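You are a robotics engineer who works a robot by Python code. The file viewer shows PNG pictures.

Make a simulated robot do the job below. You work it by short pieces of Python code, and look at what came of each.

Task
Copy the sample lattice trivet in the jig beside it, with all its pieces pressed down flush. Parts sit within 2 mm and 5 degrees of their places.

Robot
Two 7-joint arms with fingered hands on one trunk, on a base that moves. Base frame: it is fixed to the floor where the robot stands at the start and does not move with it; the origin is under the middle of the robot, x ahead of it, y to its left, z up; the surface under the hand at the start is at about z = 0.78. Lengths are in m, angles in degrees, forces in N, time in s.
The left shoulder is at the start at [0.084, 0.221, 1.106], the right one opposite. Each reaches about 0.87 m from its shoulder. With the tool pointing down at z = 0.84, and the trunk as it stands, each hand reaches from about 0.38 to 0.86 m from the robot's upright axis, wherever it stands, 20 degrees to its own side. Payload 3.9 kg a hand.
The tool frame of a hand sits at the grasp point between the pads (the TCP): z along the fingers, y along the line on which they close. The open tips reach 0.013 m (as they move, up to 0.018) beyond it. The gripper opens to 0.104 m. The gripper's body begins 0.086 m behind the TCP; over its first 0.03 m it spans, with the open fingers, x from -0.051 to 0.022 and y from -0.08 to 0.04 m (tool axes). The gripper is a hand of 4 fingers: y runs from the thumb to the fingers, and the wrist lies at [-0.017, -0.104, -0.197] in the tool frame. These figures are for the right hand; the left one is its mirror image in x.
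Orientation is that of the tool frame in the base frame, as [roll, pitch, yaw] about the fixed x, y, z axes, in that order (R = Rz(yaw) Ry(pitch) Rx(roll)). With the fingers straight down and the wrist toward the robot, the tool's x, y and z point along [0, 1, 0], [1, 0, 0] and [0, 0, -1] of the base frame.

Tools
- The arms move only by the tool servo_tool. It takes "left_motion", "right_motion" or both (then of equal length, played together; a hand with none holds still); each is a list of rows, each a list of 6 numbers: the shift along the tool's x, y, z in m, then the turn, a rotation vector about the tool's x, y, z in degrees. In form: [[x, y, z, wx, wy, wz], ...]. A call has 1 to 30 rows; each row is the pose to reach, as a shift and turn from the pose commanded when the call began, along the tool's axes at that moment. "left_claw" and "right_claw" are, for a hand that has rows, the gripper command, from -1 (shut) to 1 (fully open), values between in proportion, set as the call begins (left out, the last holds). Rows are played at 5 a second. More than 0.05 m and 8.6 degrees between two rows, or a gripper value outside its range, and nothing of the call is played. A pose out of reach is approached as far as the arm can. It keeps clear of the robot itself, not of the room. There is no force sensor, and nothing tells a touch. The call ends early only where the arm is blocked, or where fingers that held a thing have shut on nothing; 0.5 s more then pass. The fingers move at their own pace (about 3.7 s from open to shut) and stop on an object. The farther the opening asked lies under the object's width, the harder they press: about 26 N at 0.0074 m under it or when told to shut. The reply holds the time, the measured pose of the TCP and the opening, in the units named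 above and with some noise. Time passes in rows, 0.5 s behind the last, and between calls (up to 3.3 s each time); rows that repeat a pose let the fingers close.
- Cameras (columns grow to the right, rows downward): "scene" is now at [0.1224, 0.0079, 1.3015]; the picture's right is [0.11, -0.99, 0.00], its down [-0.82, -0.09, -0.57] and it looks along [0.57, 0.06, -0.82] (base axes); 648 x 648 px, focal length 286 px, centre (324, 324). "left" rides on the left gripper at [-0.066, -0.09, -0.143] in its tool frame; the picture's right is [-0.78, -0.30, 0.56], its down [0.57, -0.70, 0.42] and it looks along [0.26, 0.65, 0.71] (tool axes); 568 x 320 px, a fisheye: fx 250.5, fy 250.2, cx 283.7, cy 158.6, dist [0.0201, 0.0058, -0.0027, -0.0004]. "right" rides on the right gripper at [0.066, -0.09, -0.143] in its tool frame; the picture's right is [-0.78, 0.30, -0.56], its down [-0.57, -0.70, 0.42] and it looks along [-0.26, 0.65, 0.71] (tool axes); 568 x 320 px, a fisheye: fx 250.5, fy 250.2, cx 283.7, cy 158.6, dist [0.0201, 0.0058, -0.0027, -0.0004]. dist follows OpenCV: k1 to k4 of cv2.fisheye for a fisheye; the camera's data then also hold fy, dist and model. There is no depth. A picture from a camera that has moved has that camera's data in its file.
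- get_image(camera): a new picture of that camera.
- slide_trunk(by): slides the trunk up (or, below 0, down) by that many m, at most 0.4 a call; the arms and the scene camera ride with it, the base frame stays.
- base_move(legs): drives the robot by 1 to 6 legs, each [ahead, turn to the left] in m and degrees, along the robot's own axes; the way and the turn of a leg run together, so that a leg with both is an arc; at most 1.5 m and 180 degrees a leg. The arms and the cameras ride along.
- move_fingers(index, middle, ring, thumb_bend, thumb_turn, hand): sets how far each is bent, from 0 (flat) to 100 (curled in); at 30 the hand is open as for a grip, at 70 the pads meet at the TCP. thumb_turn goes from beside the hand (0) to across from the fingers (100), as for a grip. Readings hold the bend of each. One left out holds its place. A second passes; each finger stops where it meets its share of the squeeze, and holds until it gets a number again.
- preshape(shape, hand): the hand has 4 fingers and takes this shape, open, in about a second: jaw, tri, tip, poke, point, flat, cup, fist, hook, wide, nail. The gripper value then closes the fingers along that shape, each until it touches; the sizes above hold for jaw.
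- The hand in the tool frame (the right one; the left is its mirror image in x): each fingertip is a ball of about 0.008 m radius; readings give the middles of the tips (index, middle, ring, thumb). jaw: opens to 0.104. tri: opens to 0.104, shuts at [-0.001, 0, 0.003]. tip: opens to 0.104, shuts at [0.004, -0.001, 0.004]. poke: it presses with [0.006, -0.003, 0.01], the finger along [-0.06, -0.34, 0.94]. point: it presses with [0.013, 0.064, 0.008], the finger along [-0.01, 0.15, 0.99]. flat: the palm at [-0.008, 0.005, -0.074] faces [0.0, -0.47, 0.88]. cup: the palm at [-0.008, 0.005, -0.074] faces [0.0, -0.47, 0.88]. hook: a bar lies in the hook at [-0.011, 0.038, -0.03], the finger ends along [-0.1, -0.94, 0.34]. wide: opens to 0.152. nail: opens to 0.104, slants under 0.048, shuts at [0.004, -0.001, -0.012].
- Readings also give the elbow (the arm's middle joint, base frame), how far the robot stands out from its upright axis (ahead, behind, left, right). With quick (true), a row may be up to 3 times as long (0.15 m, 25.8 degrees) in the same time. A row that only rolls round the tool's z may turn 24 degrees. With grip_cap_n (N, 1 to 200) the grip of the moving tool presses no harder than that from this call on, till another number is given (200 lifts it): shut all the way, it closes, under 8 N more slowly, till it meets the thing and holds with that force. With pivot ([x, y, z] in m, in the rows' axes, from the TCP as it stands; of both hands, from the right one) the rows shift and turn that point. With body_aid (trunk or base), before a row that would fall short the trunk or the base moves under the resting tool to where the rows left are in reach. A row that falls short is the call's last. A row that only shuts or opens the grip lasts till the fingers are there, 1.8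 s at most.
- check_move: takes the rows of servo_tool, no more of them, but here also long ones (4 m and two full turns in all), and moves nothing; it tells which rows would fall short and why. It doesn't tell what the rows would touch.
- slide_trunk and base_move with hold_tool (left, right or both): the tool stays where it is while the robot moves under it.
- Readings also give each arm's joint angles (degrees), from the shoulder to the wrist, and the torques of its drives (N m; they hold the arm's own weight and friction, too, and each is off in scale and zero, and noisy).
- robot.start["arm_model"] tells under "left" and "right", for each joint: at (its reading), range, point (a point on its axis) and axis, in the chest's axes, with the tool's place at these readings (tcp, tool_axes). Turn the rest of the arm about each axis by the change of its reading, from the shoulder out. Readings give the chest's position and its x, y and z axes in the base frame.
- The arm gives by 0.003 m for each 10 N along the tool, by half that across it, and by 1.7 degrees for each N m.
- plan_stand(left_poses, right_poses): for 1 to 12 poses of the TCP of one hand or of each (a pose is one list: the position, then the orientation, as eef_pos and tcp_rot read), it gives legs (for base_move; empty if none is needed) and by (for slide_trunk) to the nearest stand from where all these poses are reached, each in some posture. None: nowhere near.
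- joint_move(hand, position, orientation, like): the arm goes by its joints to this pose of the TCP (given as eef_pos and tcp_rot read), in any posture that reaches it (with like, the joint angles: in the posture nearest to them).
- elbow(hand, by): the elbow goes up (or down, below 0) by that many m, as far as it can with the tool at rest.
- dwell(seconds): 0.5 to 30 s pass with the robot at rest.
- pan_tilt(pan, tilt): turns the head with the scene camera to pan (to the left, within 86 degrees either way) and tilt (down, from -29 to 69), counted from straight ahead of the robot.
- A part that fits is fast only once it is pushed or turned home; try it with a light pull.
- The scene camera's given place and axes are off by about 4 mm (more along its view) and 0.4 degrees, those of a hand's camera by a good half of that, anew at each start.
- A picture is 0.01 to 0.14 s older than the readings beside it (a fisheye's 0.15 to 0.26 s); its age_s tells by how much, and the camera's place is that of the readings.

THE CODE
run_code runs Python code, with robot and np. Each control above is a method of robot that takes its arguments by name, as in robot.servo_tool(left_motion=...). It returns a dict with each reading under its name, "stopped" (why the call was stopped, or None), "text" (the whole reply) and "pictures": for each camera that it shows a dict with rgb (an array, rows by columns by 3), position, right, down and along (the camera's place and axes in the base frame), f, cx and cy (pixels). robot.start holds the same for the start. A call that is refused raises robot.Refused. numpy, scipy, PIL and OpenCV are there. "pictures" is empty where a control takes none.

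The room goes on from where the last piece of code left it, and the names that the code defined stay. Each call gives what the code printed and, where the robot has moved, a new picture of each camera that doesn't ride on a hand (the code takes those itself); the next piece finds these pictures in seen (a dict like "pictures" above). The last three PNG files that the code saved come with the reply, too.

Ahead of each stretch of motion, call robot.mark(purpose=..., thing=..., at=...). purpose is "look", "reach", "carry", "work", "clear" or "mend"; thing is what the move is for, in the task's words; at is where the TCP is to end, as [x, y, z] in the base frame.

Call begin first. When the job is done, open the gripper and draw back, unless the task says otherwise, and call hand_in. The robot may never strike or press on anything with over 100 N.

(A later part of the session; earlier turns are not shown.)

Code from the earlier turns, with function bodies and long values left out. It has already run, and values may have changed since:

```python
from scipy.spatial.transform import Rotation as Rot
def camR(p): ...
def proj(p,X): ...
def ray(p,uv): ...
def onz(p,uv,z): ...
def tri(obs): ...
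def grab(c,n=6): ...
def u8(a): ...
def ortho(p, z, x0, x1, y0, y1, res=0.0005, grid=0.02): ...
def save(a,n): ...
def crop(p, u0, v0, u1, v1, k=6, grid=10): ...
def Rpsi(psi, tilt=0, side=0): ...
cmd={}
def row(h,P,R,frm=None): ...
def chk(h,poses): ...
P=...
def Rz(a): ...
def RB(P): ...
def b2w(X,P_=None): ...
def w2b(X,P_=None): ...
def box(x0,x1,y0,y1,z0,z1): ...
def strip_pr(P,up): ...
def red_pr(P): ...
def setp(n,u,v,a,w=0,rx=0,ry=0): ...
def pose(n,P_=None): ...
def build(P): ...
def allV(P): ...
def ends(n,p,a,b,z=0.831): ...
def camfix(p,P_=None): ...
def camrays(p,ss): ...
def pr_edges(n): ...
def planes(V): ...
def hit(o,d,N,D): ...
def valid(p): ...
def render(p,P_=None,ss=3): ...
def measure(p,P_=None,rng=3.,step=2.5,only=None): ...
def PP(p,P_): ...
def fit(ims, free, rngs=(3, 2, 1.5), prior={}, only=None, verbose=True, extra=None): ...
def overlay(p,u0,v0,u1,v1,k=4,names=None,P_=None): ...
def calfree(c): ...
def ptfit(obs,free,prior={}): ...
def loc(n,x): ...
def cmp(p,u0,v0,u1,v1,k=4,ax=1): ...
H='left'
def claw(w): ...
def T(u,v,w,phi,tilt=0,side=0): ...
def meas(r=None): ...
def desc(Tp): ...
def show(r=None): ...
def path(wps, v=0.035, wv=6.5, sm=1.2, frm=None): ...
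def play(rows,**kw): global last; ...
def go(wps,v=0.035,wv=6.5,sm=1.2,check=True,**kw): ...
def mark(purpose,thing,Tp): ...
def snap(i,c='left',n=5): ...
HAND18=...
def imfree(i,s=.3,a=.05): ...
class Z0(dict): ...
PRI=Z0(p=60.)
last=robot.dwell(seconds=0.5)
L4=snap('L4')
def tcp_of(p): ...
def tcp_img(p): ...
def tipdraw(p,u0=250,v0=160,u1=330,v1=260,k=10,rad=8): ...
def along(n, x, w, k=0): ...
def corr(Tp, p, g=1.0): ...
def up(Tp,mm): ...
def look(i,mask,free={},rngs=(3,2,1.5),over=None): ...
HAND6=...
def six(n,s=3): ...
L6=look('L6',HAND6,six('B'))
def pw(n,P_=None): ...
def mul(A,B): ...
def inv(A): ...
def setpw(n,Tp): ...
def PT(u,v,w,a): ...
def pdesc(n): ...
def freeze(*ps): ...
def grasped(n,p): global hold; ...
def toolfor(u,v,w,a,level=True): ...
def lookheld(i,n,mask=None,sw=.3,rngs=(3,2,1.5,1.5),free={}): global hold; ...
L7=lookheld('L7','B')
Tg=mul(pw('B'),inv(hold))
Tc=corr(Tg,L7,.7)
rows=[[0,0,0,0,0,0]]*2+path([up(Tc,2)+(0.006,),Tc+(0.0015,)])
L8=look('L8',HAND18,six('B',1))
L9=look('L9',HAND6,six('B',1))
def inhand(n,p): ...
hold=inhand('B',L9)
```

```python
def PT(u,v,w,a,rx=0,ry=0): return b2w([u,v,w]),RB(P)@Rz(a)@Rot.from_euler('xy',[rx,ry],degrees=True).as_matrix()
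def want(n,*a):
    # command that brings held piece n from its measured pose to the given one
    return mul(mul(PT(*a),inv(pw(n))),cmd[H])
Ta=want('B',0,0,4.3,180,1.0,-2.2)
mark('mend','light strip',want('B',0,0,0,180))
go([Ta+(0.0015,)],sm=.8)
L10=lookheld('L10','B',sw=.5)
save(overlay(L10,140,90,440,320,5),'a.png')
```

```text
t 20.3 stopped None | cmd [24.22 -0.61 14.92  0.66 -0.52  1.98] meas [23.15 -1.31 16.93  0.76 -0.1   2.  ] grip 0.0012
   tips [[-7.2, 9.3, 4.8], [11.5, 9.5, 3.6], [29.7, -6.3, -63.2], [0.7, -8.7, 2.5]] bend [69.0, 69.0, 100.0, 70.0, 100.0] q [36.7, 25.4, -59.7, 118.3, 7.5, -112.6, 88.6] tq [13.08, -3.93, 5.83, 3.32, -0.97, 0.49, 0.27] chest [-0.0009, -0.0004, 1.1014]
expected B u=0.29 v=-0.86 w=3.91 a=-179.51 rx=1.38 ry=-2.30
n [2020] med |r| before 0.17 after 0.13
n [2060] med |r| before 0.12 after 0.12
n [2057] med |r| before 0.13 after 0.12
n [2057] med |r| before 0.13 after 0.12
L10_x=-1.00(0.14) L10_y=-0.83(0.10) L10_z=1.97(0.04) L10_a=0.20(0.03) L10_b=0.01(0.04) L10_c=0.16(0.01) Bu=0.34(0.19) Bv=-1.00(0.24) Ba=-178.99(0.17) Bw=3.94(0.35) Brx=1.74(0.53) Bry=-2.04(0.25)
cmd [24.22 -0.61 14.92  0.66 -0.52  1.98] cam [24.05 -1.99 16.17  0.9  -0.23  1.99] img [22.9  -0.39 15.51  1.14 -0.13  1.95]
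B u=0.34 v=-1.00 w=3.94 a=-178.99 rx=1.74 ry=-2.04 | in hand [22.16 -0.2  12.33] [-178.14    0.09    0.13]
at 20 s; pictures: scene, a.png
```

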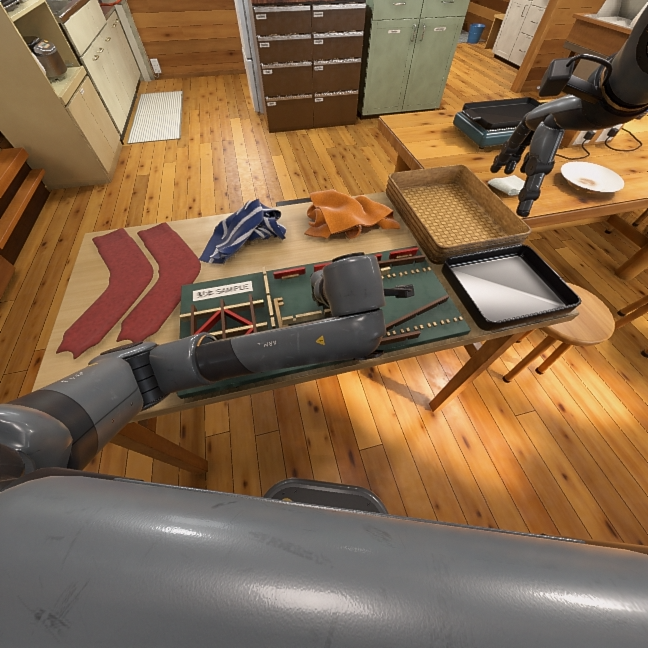

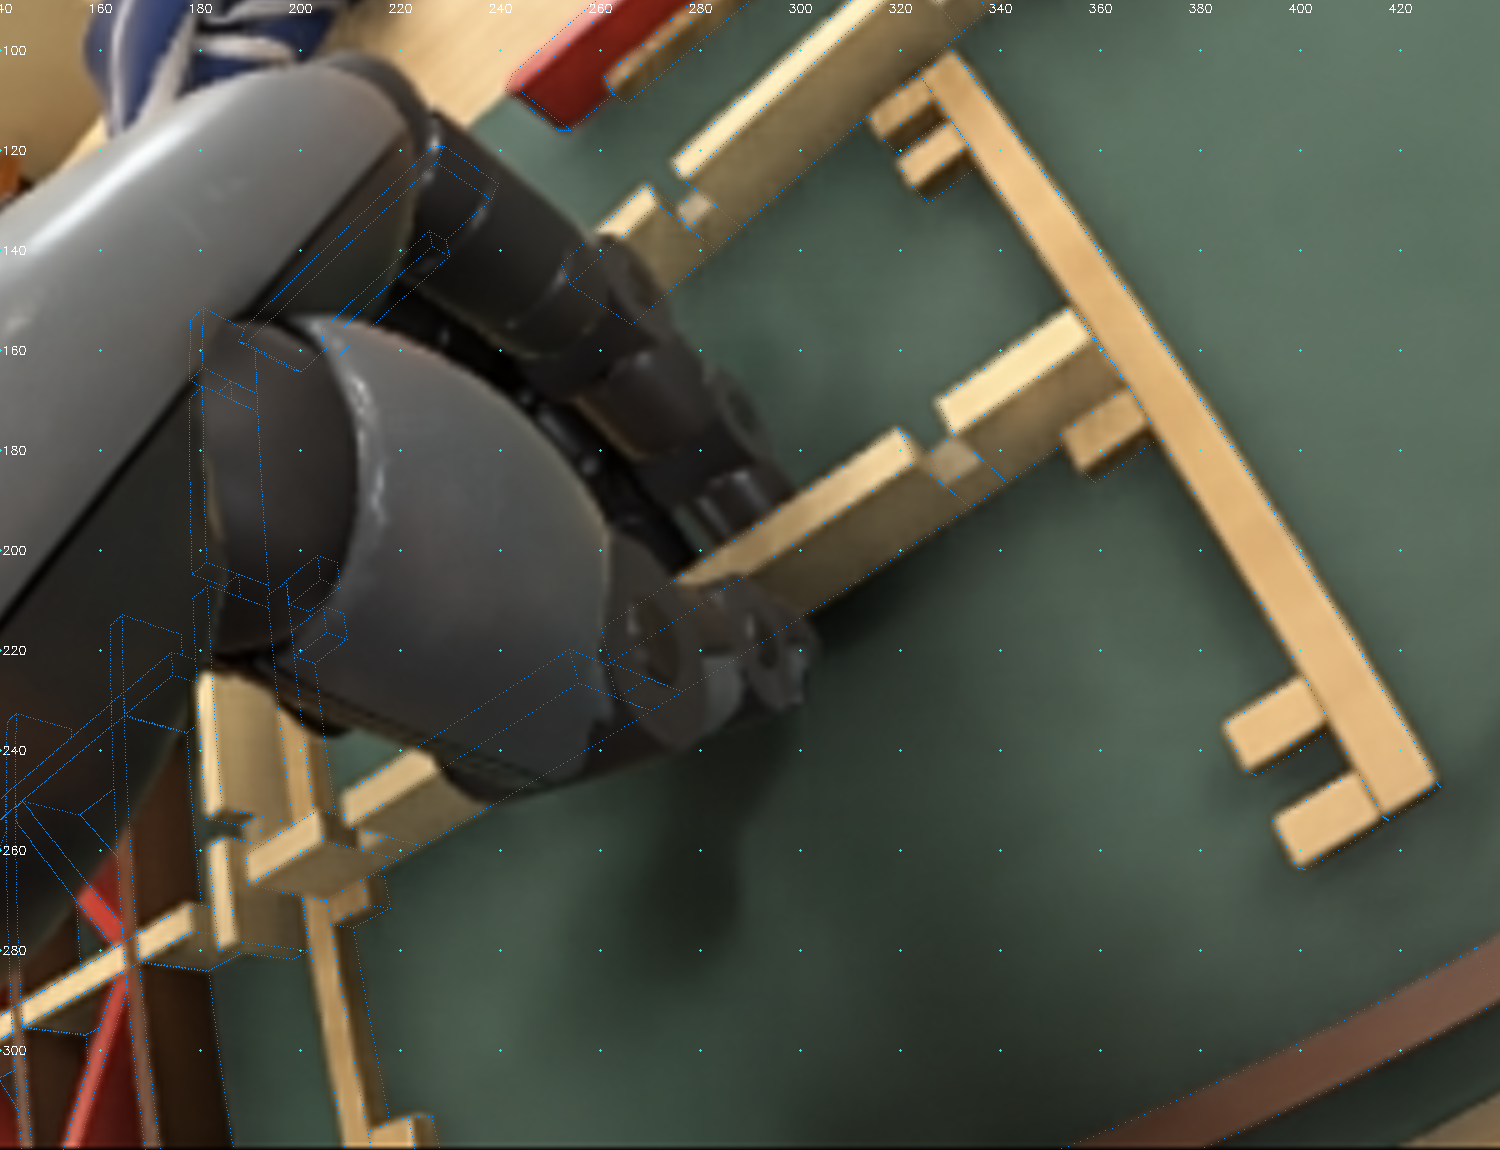

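```python
def go(wps,v=0.035,wv=6.5,sm=1.2,check=True,settle=0,**kw):
    rows=path(wps,v,wv,sm); rows+=[rows[-1]]*settle
    if check:
        t=robot.check_move(left_motion=rows)['text']
        assert t.startswith('every row is in reach'),t
    return play(rows,**kw)
def endsof(n,l=85):
    R,t=pose(n); print(' ends',[(R@np.array([s*l,0,0])+t).round(2) for s in (-1,1)])
Ta=want('B',0.1,-0.35,4.0,180.35,1.74,-2.04)
go([Ta+(0.0015,)],sm=.5,settle=2)
L11=lookheld('L11','B',sw=.5); endsof('B')
save(overlay(L11,140,90,440,320,5),'a.png')
```

```text
t 21.4 stopped None | cmd [23.98 -0.24 14.98 -0.01 -0.52  1.98] meas [23.05 -1.27 16.73  0.36 -0.1   2.  ] grip 0.0011
   tips [[-7.2, 9.3, 4.8], [11.5, 9.5, 3.6], [29.7, -6.3, -63.2], [0.4, -8.5, 3.2]] bend [69.0, 69.0, 100.0, 70.0, 100.0] q [36.7, 25.7, -59.7, 118.5, 7.6, -112.2, 88.2] tq [12.1, -3.29, 6.11, 3.38, -0.97, 0.39, 0.27] chest [-0.0008, -0.0005, 1.1014]
expected B u=0.40 v=-0.82 w=4.39 a=-179.85 rx=1.76 ry=-2.04
n [2047] med |r| before 0.14 after 0.12
n [2055] med |r| before 0.12 after 0.12
n [2051] med |r| before 0.12 after 0.12
n [2049] med |r| before 0.12 after 0.12
L11_x=-0.90(0.14) L11_y=-0.38(0.10) L11_z=1.69(0.04) L11_a=0.10(0.03) L11_b=0.00(0.04) L11_c=-0.01(0.01) Bu=0.34(0.16) Bv=-1.10(0.22) Ba=-179.06(0.16) Bw=4.55(0.32) Brx=1.69(0.51) Bry=-2.24(0.24)
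cmd [23.98 -0.24 14.98 -0.01 -0.52  1.98] cam [24.07 -1.89 16.51  0.24 -0.18  1.92] img [22.95 -0.5  15.93  0.29 -0.11  1.96]
B u=0.34 v=-1.10 w=4.55 a=-179.06 rx=1.69 ry=-2.24 | in hand [22.21 -0.5  12.15] [-178.18    0.28   -0.65]
 ends [array([85.26,  0.3 ,  1.23]), array([-84.59,  -2.5 ,   7.86])]
at 21 s; pictures: scene, a.png
```

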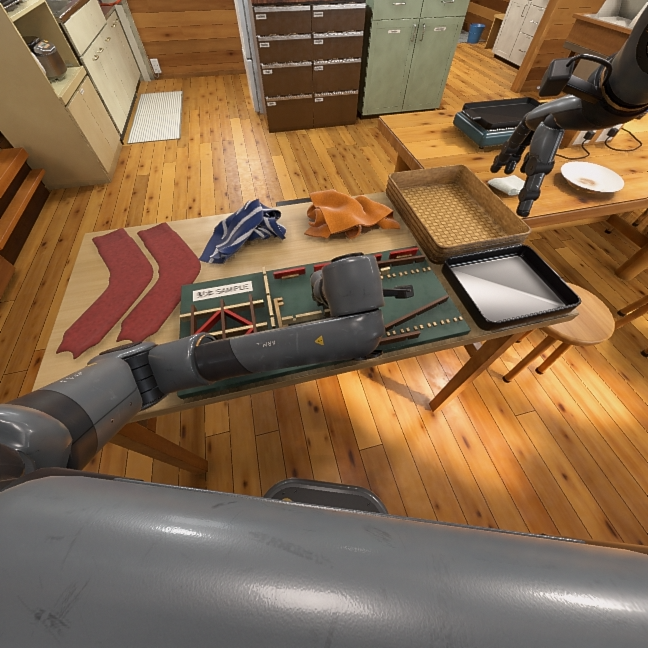

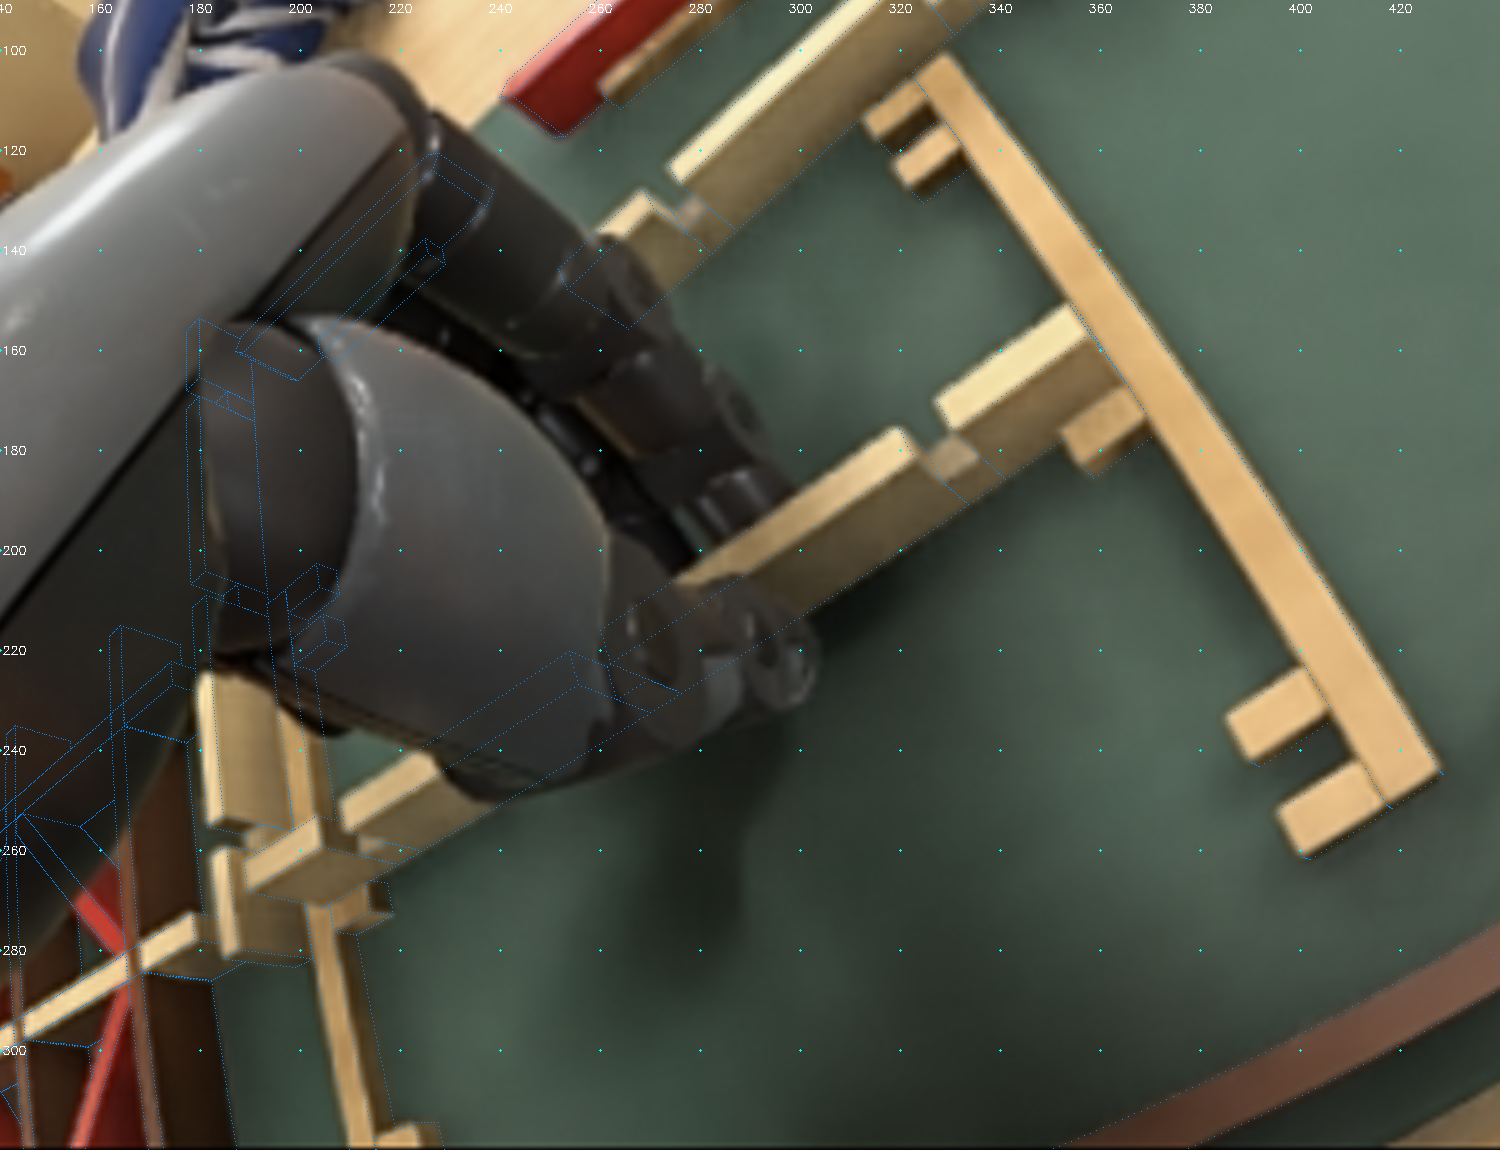

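```python
def shift(Tp,du=0,dv=0,dw=0): return Tp[0]+RB(P)@np.array([du,dv,dw])/1000,Tp[1]
go([shift(cmd[H],-0.1,0.9,-0.3)+(0.0015,)],sm=.5,settle=2)
L12=lookheld('L12','B',sw=.5); endsof('B')
save(overlay(L12,140,90,440,320,5),'a.png')
```

```text
t 22.3 stopped None | cmd [23.88  0.66 14.68 -0.01 -0.52  1.98] meas [24.35 -0.37 15.73  0.36 -0.1   2.  ] grip 0.0011
   tips [[-7.2, 9.3, 4.8], [11.5, 9.5, 3.6], [29.7, -6.3, -63.2], [0.4, -9.1, 3.1]] bend [69.0, 69.0, 100.0, 70.0, 100.0] q [36.6, 25.7, -59.7, 118.4, 7.6, -112.0, 88.2] tq [12.1, -3.61, 6.56, 3.67, -0.93, 0.26, 0.29] chest [-0.0007, -0.0005, 1.1014]
expected B u=0.26 v=-0.15 w=3.45 a=-179.08 rx=1.71 ry=-2.23
n [2026] med |r| before 0.13 after 0.12
n [2029] med |r| before 0.12 after 0.12
n [2022] med |r| before 0.12 after 0.12
n [2021] med |r| before 0.12 after 0.12
L12_x=-0.99(0.14) L12_y=-0.85(0.10) L12_z=1.25(0.04) L12_a=0.07(0.03) L12_b=-0.08(0.04) L12_c=0.11(0.01) Bu=0.35(0.17) Bv=0.12(0.23) Ba=-179.80(0.17) Bw=3.14(0.34) Brx=1.88(0.52) Bry=-1.48(0.25)
cmd [23.88  0.66 14.68 -0.01 -0.52  1.98] cam [23.34 -0.95 15.    0.2  -0.18  2.07] img [22.86  0.48 14.8   0.28 -0.11  1.97]
B u=0.35 v=0.12 w=3.14 a=-179.80 rx=1.88 ry=-1.48 | in hand [22.1  -0.27 12.42] [-178.01   -0.49    0.09]
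 ends [array([85.32,  0.41,  0.95]), array([-84.62,  -0.17,   5.32])]
at 22 s; pictures: scene, a.png
```

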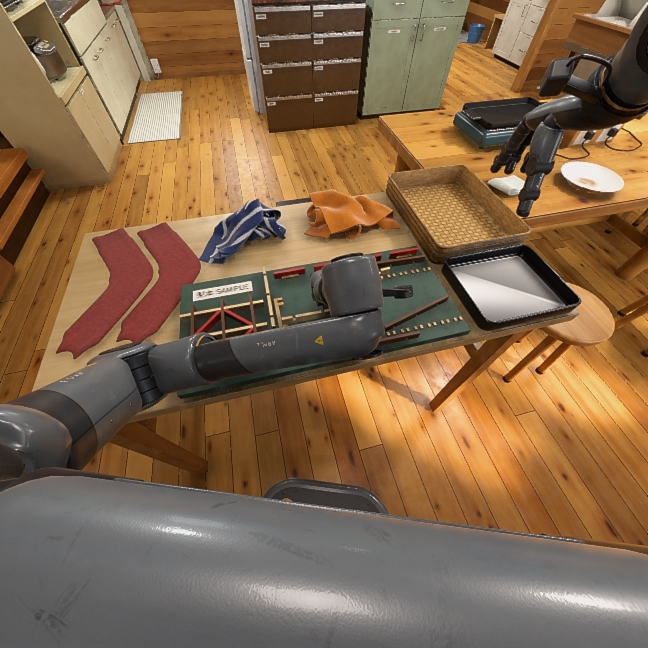

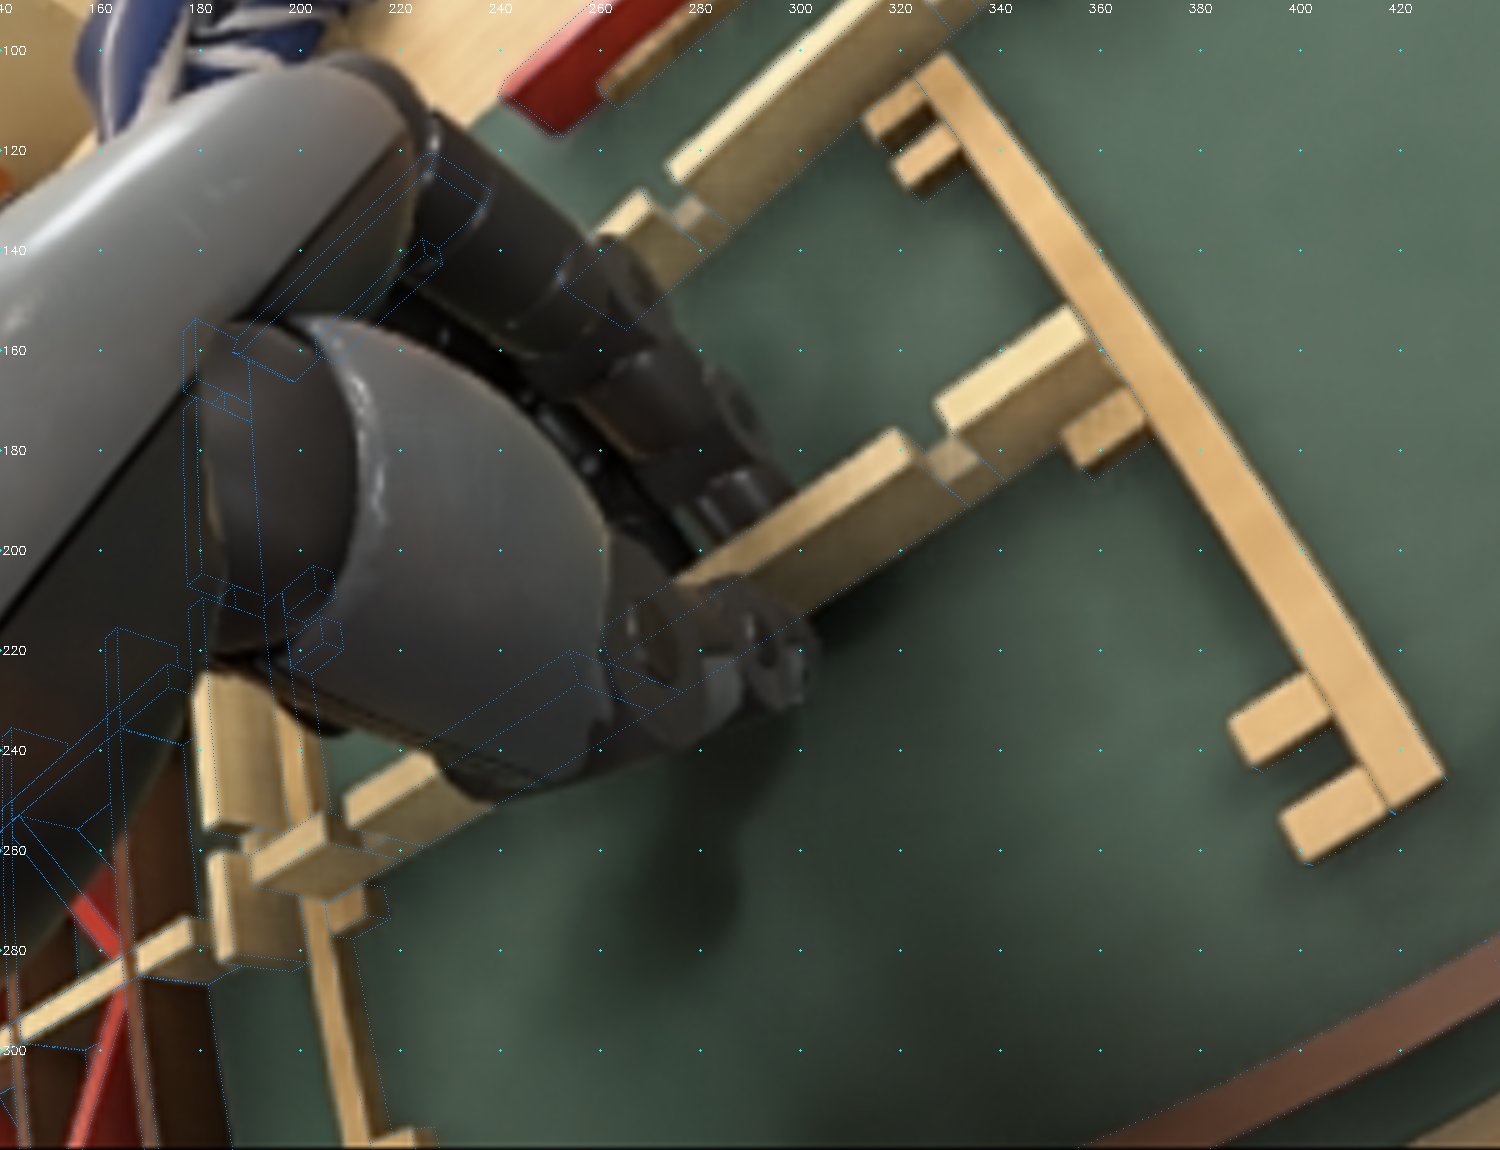

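```python
Ta=want('B',0.1,0.1,-0.3,180.1,1.3,0.2)
go([Ta+(0.0012,)],sm=.8,settle=1)
L13=lookheld('L13','B',sw=.7); endsof('B')
save(overlay(L13,140,90,440,320,5),'a.png')
```

```text
t 23.4 stopped None | cmd [23.28  0.48 11.93 -0.09 -1.1   0.3 ] meas [22.38  0.37 13.53 -0.24 -1.1   0.4 ] grip 0.0
   tips [[-7.2, 9.3, 4.8], [10.7, 10.6, 5.1], [29.7, -6.3, -63.2], [0.3, -8.3, 3.9]] bend [69.0, 68.0, 100.0, 70.0, 100.0] q [35.6, 26.9, -60.2, 119.5, 6.1, -109.9, 88.8] tq [11.97, -3.31, 5.46, 3.02, -0.87, 0.28, 0.27] chest [-0.0009, -0.0005, 1.1014]
expected B u=0.14 v=0.62 w=0.65 a=179.65 rx=0.88 ry=0.13
n [1983] med |r| before 0.14 after 0.13
n [1996] med |r| before 0.13 after 0.13
n [1989] med |r| before 0.13 after 0.13
n [1989] med |r| before 0.13 after 0.13
L13_x=-1.42(0.14) L13_y=-0.49(0.10) L13_z=1.05(0.04) L13_a=0.07(0.03) L13_b=-0.04(0.04) L13_c=0.07(0.01) Bu=0.55(0.20) Bv=0.22(0.29) Ba=179.95(0.20) Bw=0.56(0.41) Brx=0.82(0.59) Bry=0.27(0.29)
cmd [23.28  0.48 11.93 -0.09 -1.1   0.3 ] cam [23.39 -0.65 12.78 -0.32 -1.17  0.42] img [22.3   0.57 12.92 -0.25 -1.11  0.37]
B u=0.55 v=0.22 w=0.56 a=179.95 rx=0.82 ry=0.27 | in hand [21.67 -0.69 12.49] [-178.06   -0.63   -0.2 ]
 ends [array([85.55,  0.15,  0.96]), array([-84.45,   0.29,   0.15])]
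at 23 s; pictures: scene, a.png
```

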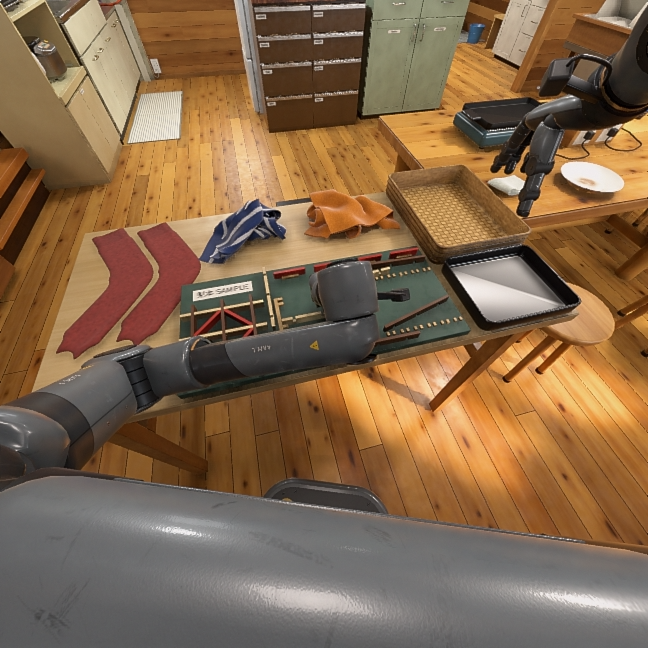

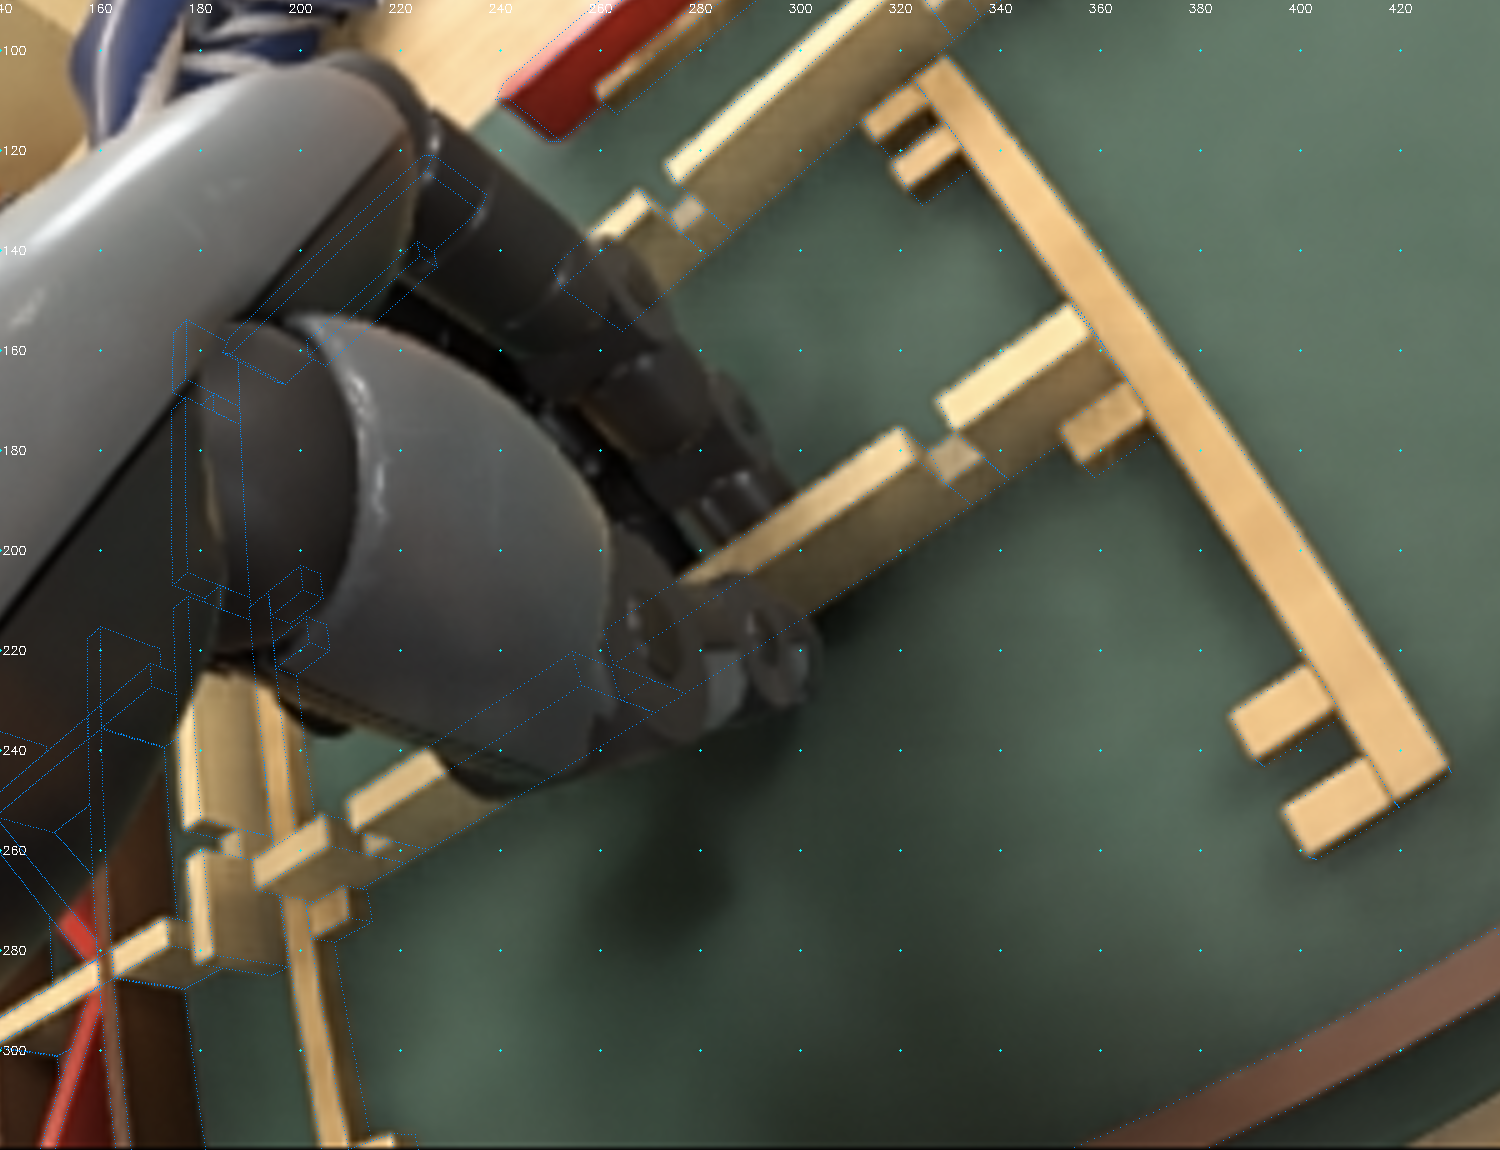

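```python
shape={k:1. for k in 'L t H nw nd fin ft fh fv bl bw sw bh rl rt rH hl hw hg hh hv gw gl gh'.split()}
ims=[L4,L6,L7,L8,L9]
fr=dict(shape)
for p in ims: fr.update(imfree(p['id'],1.5,.2))
ms=fit(ims,fr,rngs=(1.5,1.5,1.5),prior=PRI)
gC=along('C',-34,12.8); print(gC)
Tc=corr(T(*gC),L13,.6)
c0=cmd[H]
mark('clear','light strip',up(c0,30))
play([[0,0,0,0,0,0]],left_claw=claw(18))
mark('reach','second light strip',Tc)
go([up(c0,30)+(0.015,),up(Tc,32),up(Tc,20)+(0.012,),up(Tc,2)+(0.009,),Tc+(0.002,)],settle=1)
setp('B',0.3,0,180)
L14=look('L14',HAND18,{'Cu':1,'Cv':1,'Ca':1,'Bu':1,'Bv':1,'Ba':1})
print(along('C',-34,12.8))
save(overlay(L14,140,60,470,320,4),'a.png')
```

```text
n [1666, 1364, 2216, 2085, 2165] med |r| before 0.12 after 0.11
n [1663, 1371, 2196, 2073, 2137] med |r| before 0.10 after 0.10
n [1663, 1376, 2192, 2068, 2130] med |r| before 0.10 after 0.11
L=170.05(0.10) t=5.90(0.02) H=17.57(0.07) nw=6.38(0.07) nd=9.05(0.10) fin=85.56(0.04) ft=7.22(0.04) fh=5.47(0.09) fv=69.66(0.07) bl=11.29(0.07) bw=6.29(0.06) sw=6.99(0.09) bh=5.60(0.10) rl=75.70(0.19) rt=5.91(0.10) rH=17.58(0.08) hl=39.53(0.45) hw=5.25(0.23) hg=8.96(0.91) hh=5.43(0.31) hv=135.87(0.57) gw=4.99(0.06) gl=7.69(0.06) gh=5.56(0.09) L4_x=0.03(0.20) L4_y=-0.05(0.13) L4_z=-0.05(0.09) L4_a=-0.03(0.03) L4_b=-0.00(0.04) L4_c=-0.03(0.03) L6_x=-0.43(0.14) L6_y=-0.01(0.12) L6_z=1.45(0.10) L6_a=0.07(0.03) L6_b=-0.11(0.03) L6_c=0.01(0.03) L7_x=-0.32(0.15) L7_y=-0.01(0.10) L7_z=1.23(0.06) L7_a=0.04(0.03) L7_b=-0.04(0.04) L7_c=0.05(0.01) L8_x=-0.81(0.15) L8_y=0.08(0.10) L8_z=1.63(0.06) L8_a=-0.00(0.03) L8_b=-0.06(0.04) L8_c=-0.04(0.01) L9_x=-0.80(0.14) L9_y=0.09(0.09) L9_z=1.48(0.06) L9_a=0.00(0.03) L9_b=-0.06(0.03) L9_c=0.05(0.01)
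(np.float64(64.84823922446387), np.float64(78.23522353993454), 12.8, 5.064086729853585)
t 24.9 stopped None | cmd [23.28  0.48 11.93 -0.09 -1.1   0.3 ] meas [24.16  0.56 12.73 -0.24 -1.1   0.4 ] grip 0.0236
   tips [[-7.6, 17.6, 3.8], [10.4, 17.2, 3.6], [29.2, -7.0, -54.8], [0.6, -21.7, 1.2]] bend [63.0, 63.0, 95.0, 59.0, 100.0] q [35.5, 26.9, -60.2, 119.4, 6.0, -109.8, 88.8] tq [11.65, -3.6, 5.53, 3.22, -0.84, -0.05, 0.17] chest [-0.0008, -0.0006, 1.1014]
t 27.5 stopped None | cmd [65.43 78.18 12.21  5.16  0.01 -0.04] meas [64.94 78.08 12.73  4.97  0.2   0.1 ] grip 0.0175
   tips [[-7.6, 17.6, 3.8], [10.4, 17.2, 3.6], [30.2, -6.6, -53.9], [-0.2, -18.1, 3.0]] bend [63.0, 63.0, 95.0, 64.0, 100.0] q [44.6, 20.7, -55.6, 99.9, 11.8, -104.1, 88.0] tq [14.91, -3.58, 5.99, 2.82, -0.83, -0.04, 0.2] chest [-0.0003, -0.0019, 1.1012]
n [1410] med |r| before 0.50 after 0.11
n [1440] med |r| before 0.11 after 0.11
n [1437] med |r| before 0.11 after 0.11
L14_x=-0.63(0.14) L14_y=-0.21(0.21) L14_z=-0.03(0.08) L14_a=-0.02(0.06) L14_b=-0.12(0.05) L14_c=0.07(0.02) Cu=98.53(0.10) Cv=81.19(0.08) Ca=5.04(0.09) Bu=0.39(0.41) Bv=0.09(0.65) Ba=179.91(0.53)
cmd [65.43 78.18 12.21  5.16  0.01 -0.04] cam [64.45 78.07 11.95  5.05  0.18  0.25] img [64.41 78.29 12.2   5.04  0.21  0.12]
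(np.float64(64.6618130369061), np.float64(78.19884694209827), 12.8, 5.042485781803397)
at 28 s; pictures: scene, a.png
```

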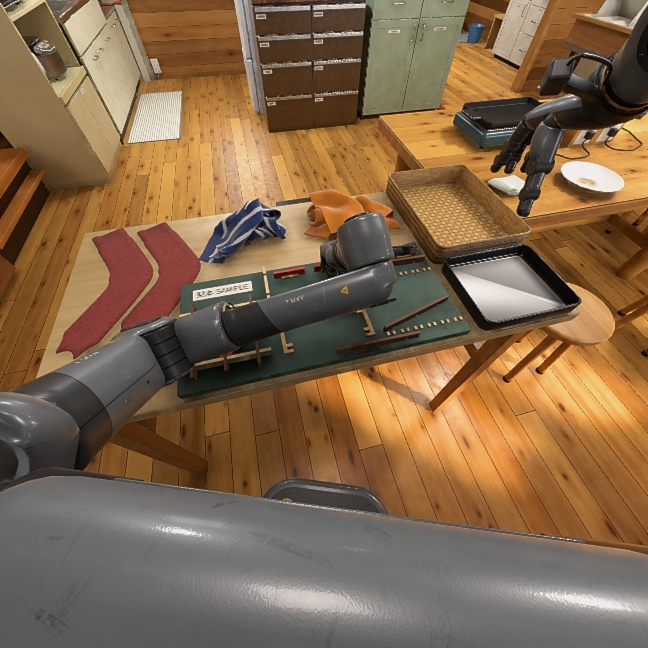

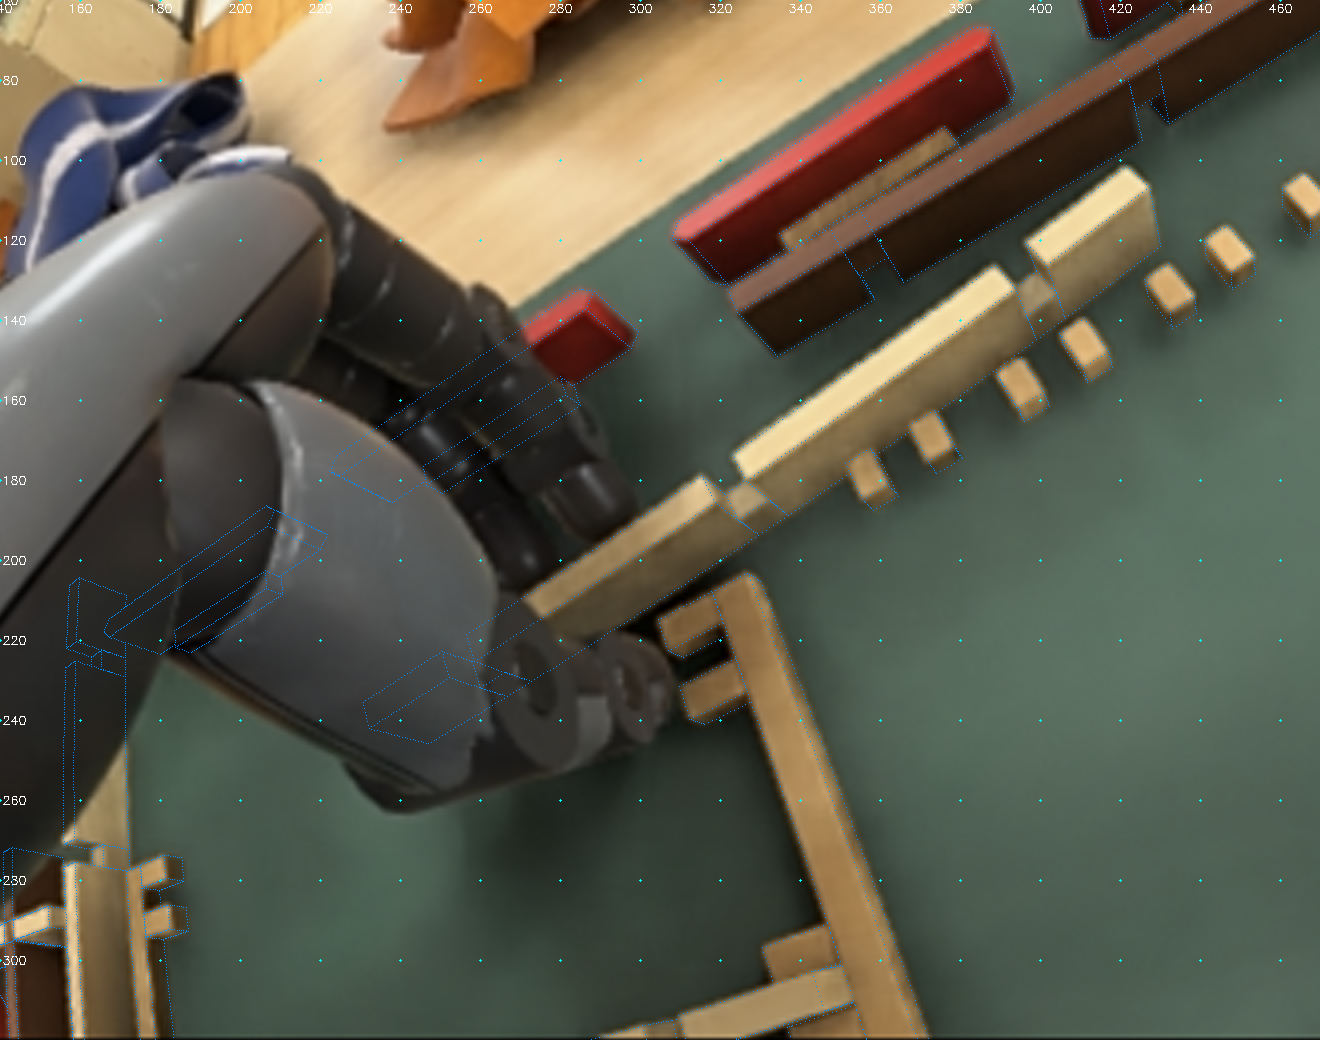

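```python
freeze(L14)
play([[0,0,0,0,0,0]],left_claw=-1,grip_cap_n=5)
L15=look('L15',HAND6,{'Cu':2,'Cv':2,'Ca':3,'Crx':2}); grasped('C',L15)
save(overlay(L15,140,60,470,320,4),'a.png')
assert abs(P['Crx'])<5 and abs(hold[0][1])<3
Th=toolfor(0.3,60,9.5,0); Th=corr(Th,L15,.5); print(desc(Th))
mark('carry','second light strip',toolfor(0.3,60,0,0))
c0=cmd[H]
go([up(c0,14)+(0.007,),up(shift(c0,-15,-3),20)+(0.015,),up(shift(Th,12,2),9)+(0.025,),up(Th,2)+(0.008,),Th+(0.002,)],settle=1)
L16=lookheld('L16','C',sw=.4); endsof('C')
save(overlay(L16,140,60,470,320,4),'b.png')
```

```text
t 28.6 stopped None | cmd [65.43 78.18 12.21  5.16  0.01 -0.04] meas [65.07 78.14 13.13  4.97  0.2  -0.  ] grip 0.0
   tips [[-7.2, 8.4, 4.5], [11.0, 9.1, 3.9], [29.6, -7.0, -55.0], [0.2, -9.7, 3.9]] bend [68.0, 69.0, 96.0, 70.0, 100.0] q [44.6, 20.7, -55.6, 99.9, 11.8, -104.1, 88.0] tq [13.62, -2.81, 5.47, 2.44, -0.81, 0.04, 0.24] chest [-0.0004, -0.0019, 1.1011]
n [1317] med |r| before 0.87 after 0.11
n [1433] med |r| before 0.10 after 0.10
n [1417] med |r| before 0.10 after 0.10
L15_x=-0.69(0.15) L15_y=-0.69(0.21) L15_z=0.24(0.08) L15_a=0.02(0.06) L15_b=-0.13(0.05) L15_c=0.06(0.02) Cu=98.48(0.10) Cv=80.47(0.12) Ca=5.44(0.09) Crx=0.39(0.40)
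cmd [65.43 78.18 12.21  5.16  0.01 -0.04] cam [64.6  78.05 12.43  5.05  0.12  0.24] img [64.66 78.73 12.68  5.05  0.19  0.12]
C u=98.48 v=80.47 w=0.00 a=5.44 rx=0.39 ry=0.00 | in hand [-33.87  -1.19  12.61] [-179.42    0.12  179.61]
[-33.18  61.15  21.88  -0.34  -0.1   -0.07]
t 31.4 stopped None | cmd [-33.18  61.15  21.88  -0.34  -0.1   -0.07] meas [-32.6   60.26  22.23  -0.33   0.    -0.  ] grip 0.0
   tips [[-7.2, 8.4, 4.5], [11.0, 9.1, 3.9], [29.5, -6.7, -62.1], [0.4, -9.9, 2.9]] bend [68.0, 69.0, 100.0, 70.0, 100.0] q [31.9, 36.6, -50.2, 121.6, 11.9, -102.8, 81.3] tq [12.93, -0.81, 6.03, 2.92, -0.98, 0.21, 0.25] chest [0.0005, -0.001, 1.1025]
expected C u=0.69 v=59.91 w=8.45 a=-0.00 rx=0.55 ry=-0.09
n [1843] med |r| before 0.14 after 0.12
n [1885] med |r| before 0.12 after 0.11
n [1880] med |r| before 0.11 after 0.11
n [1882] med |r| before 0.11 after 0.11
L16_x=-1.56(0.14) L16_y=-0.88(0.10) L16_z=1.67(0.05) L16_a=0.07(0.03) L16_b=-0.15(0.04) L16_c=0.09(0.01) Cu=0.47(0.10) Cv=59.27(0.19) Ca=-1.40(0.21) Cw=7.94(0.29) Crx=-2.30(0.34) Cry=0.44(0.33)
cmd [-33.18  61.15  21.88  -0.34  -0.1   -0.07] cam [-32.34  59.52  21.38  -0.43  -0.09   0.17] img [-33.18  61.34  21.08  -0.39   0.03   0.03]
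C u=0.47 v=59.27 w=7.94 a=-1.40 rx=-2.30 ry=0.44 | in hand [-33.67  -1.83  13.13] [ 177.73   -0.41 -178.99]
 ends [array([-84.5 ,  61.35,   8.58]), array([85.45, 57.2 ,  7.29])]
at 31 s; pictures: scene, a.png, b.png
```

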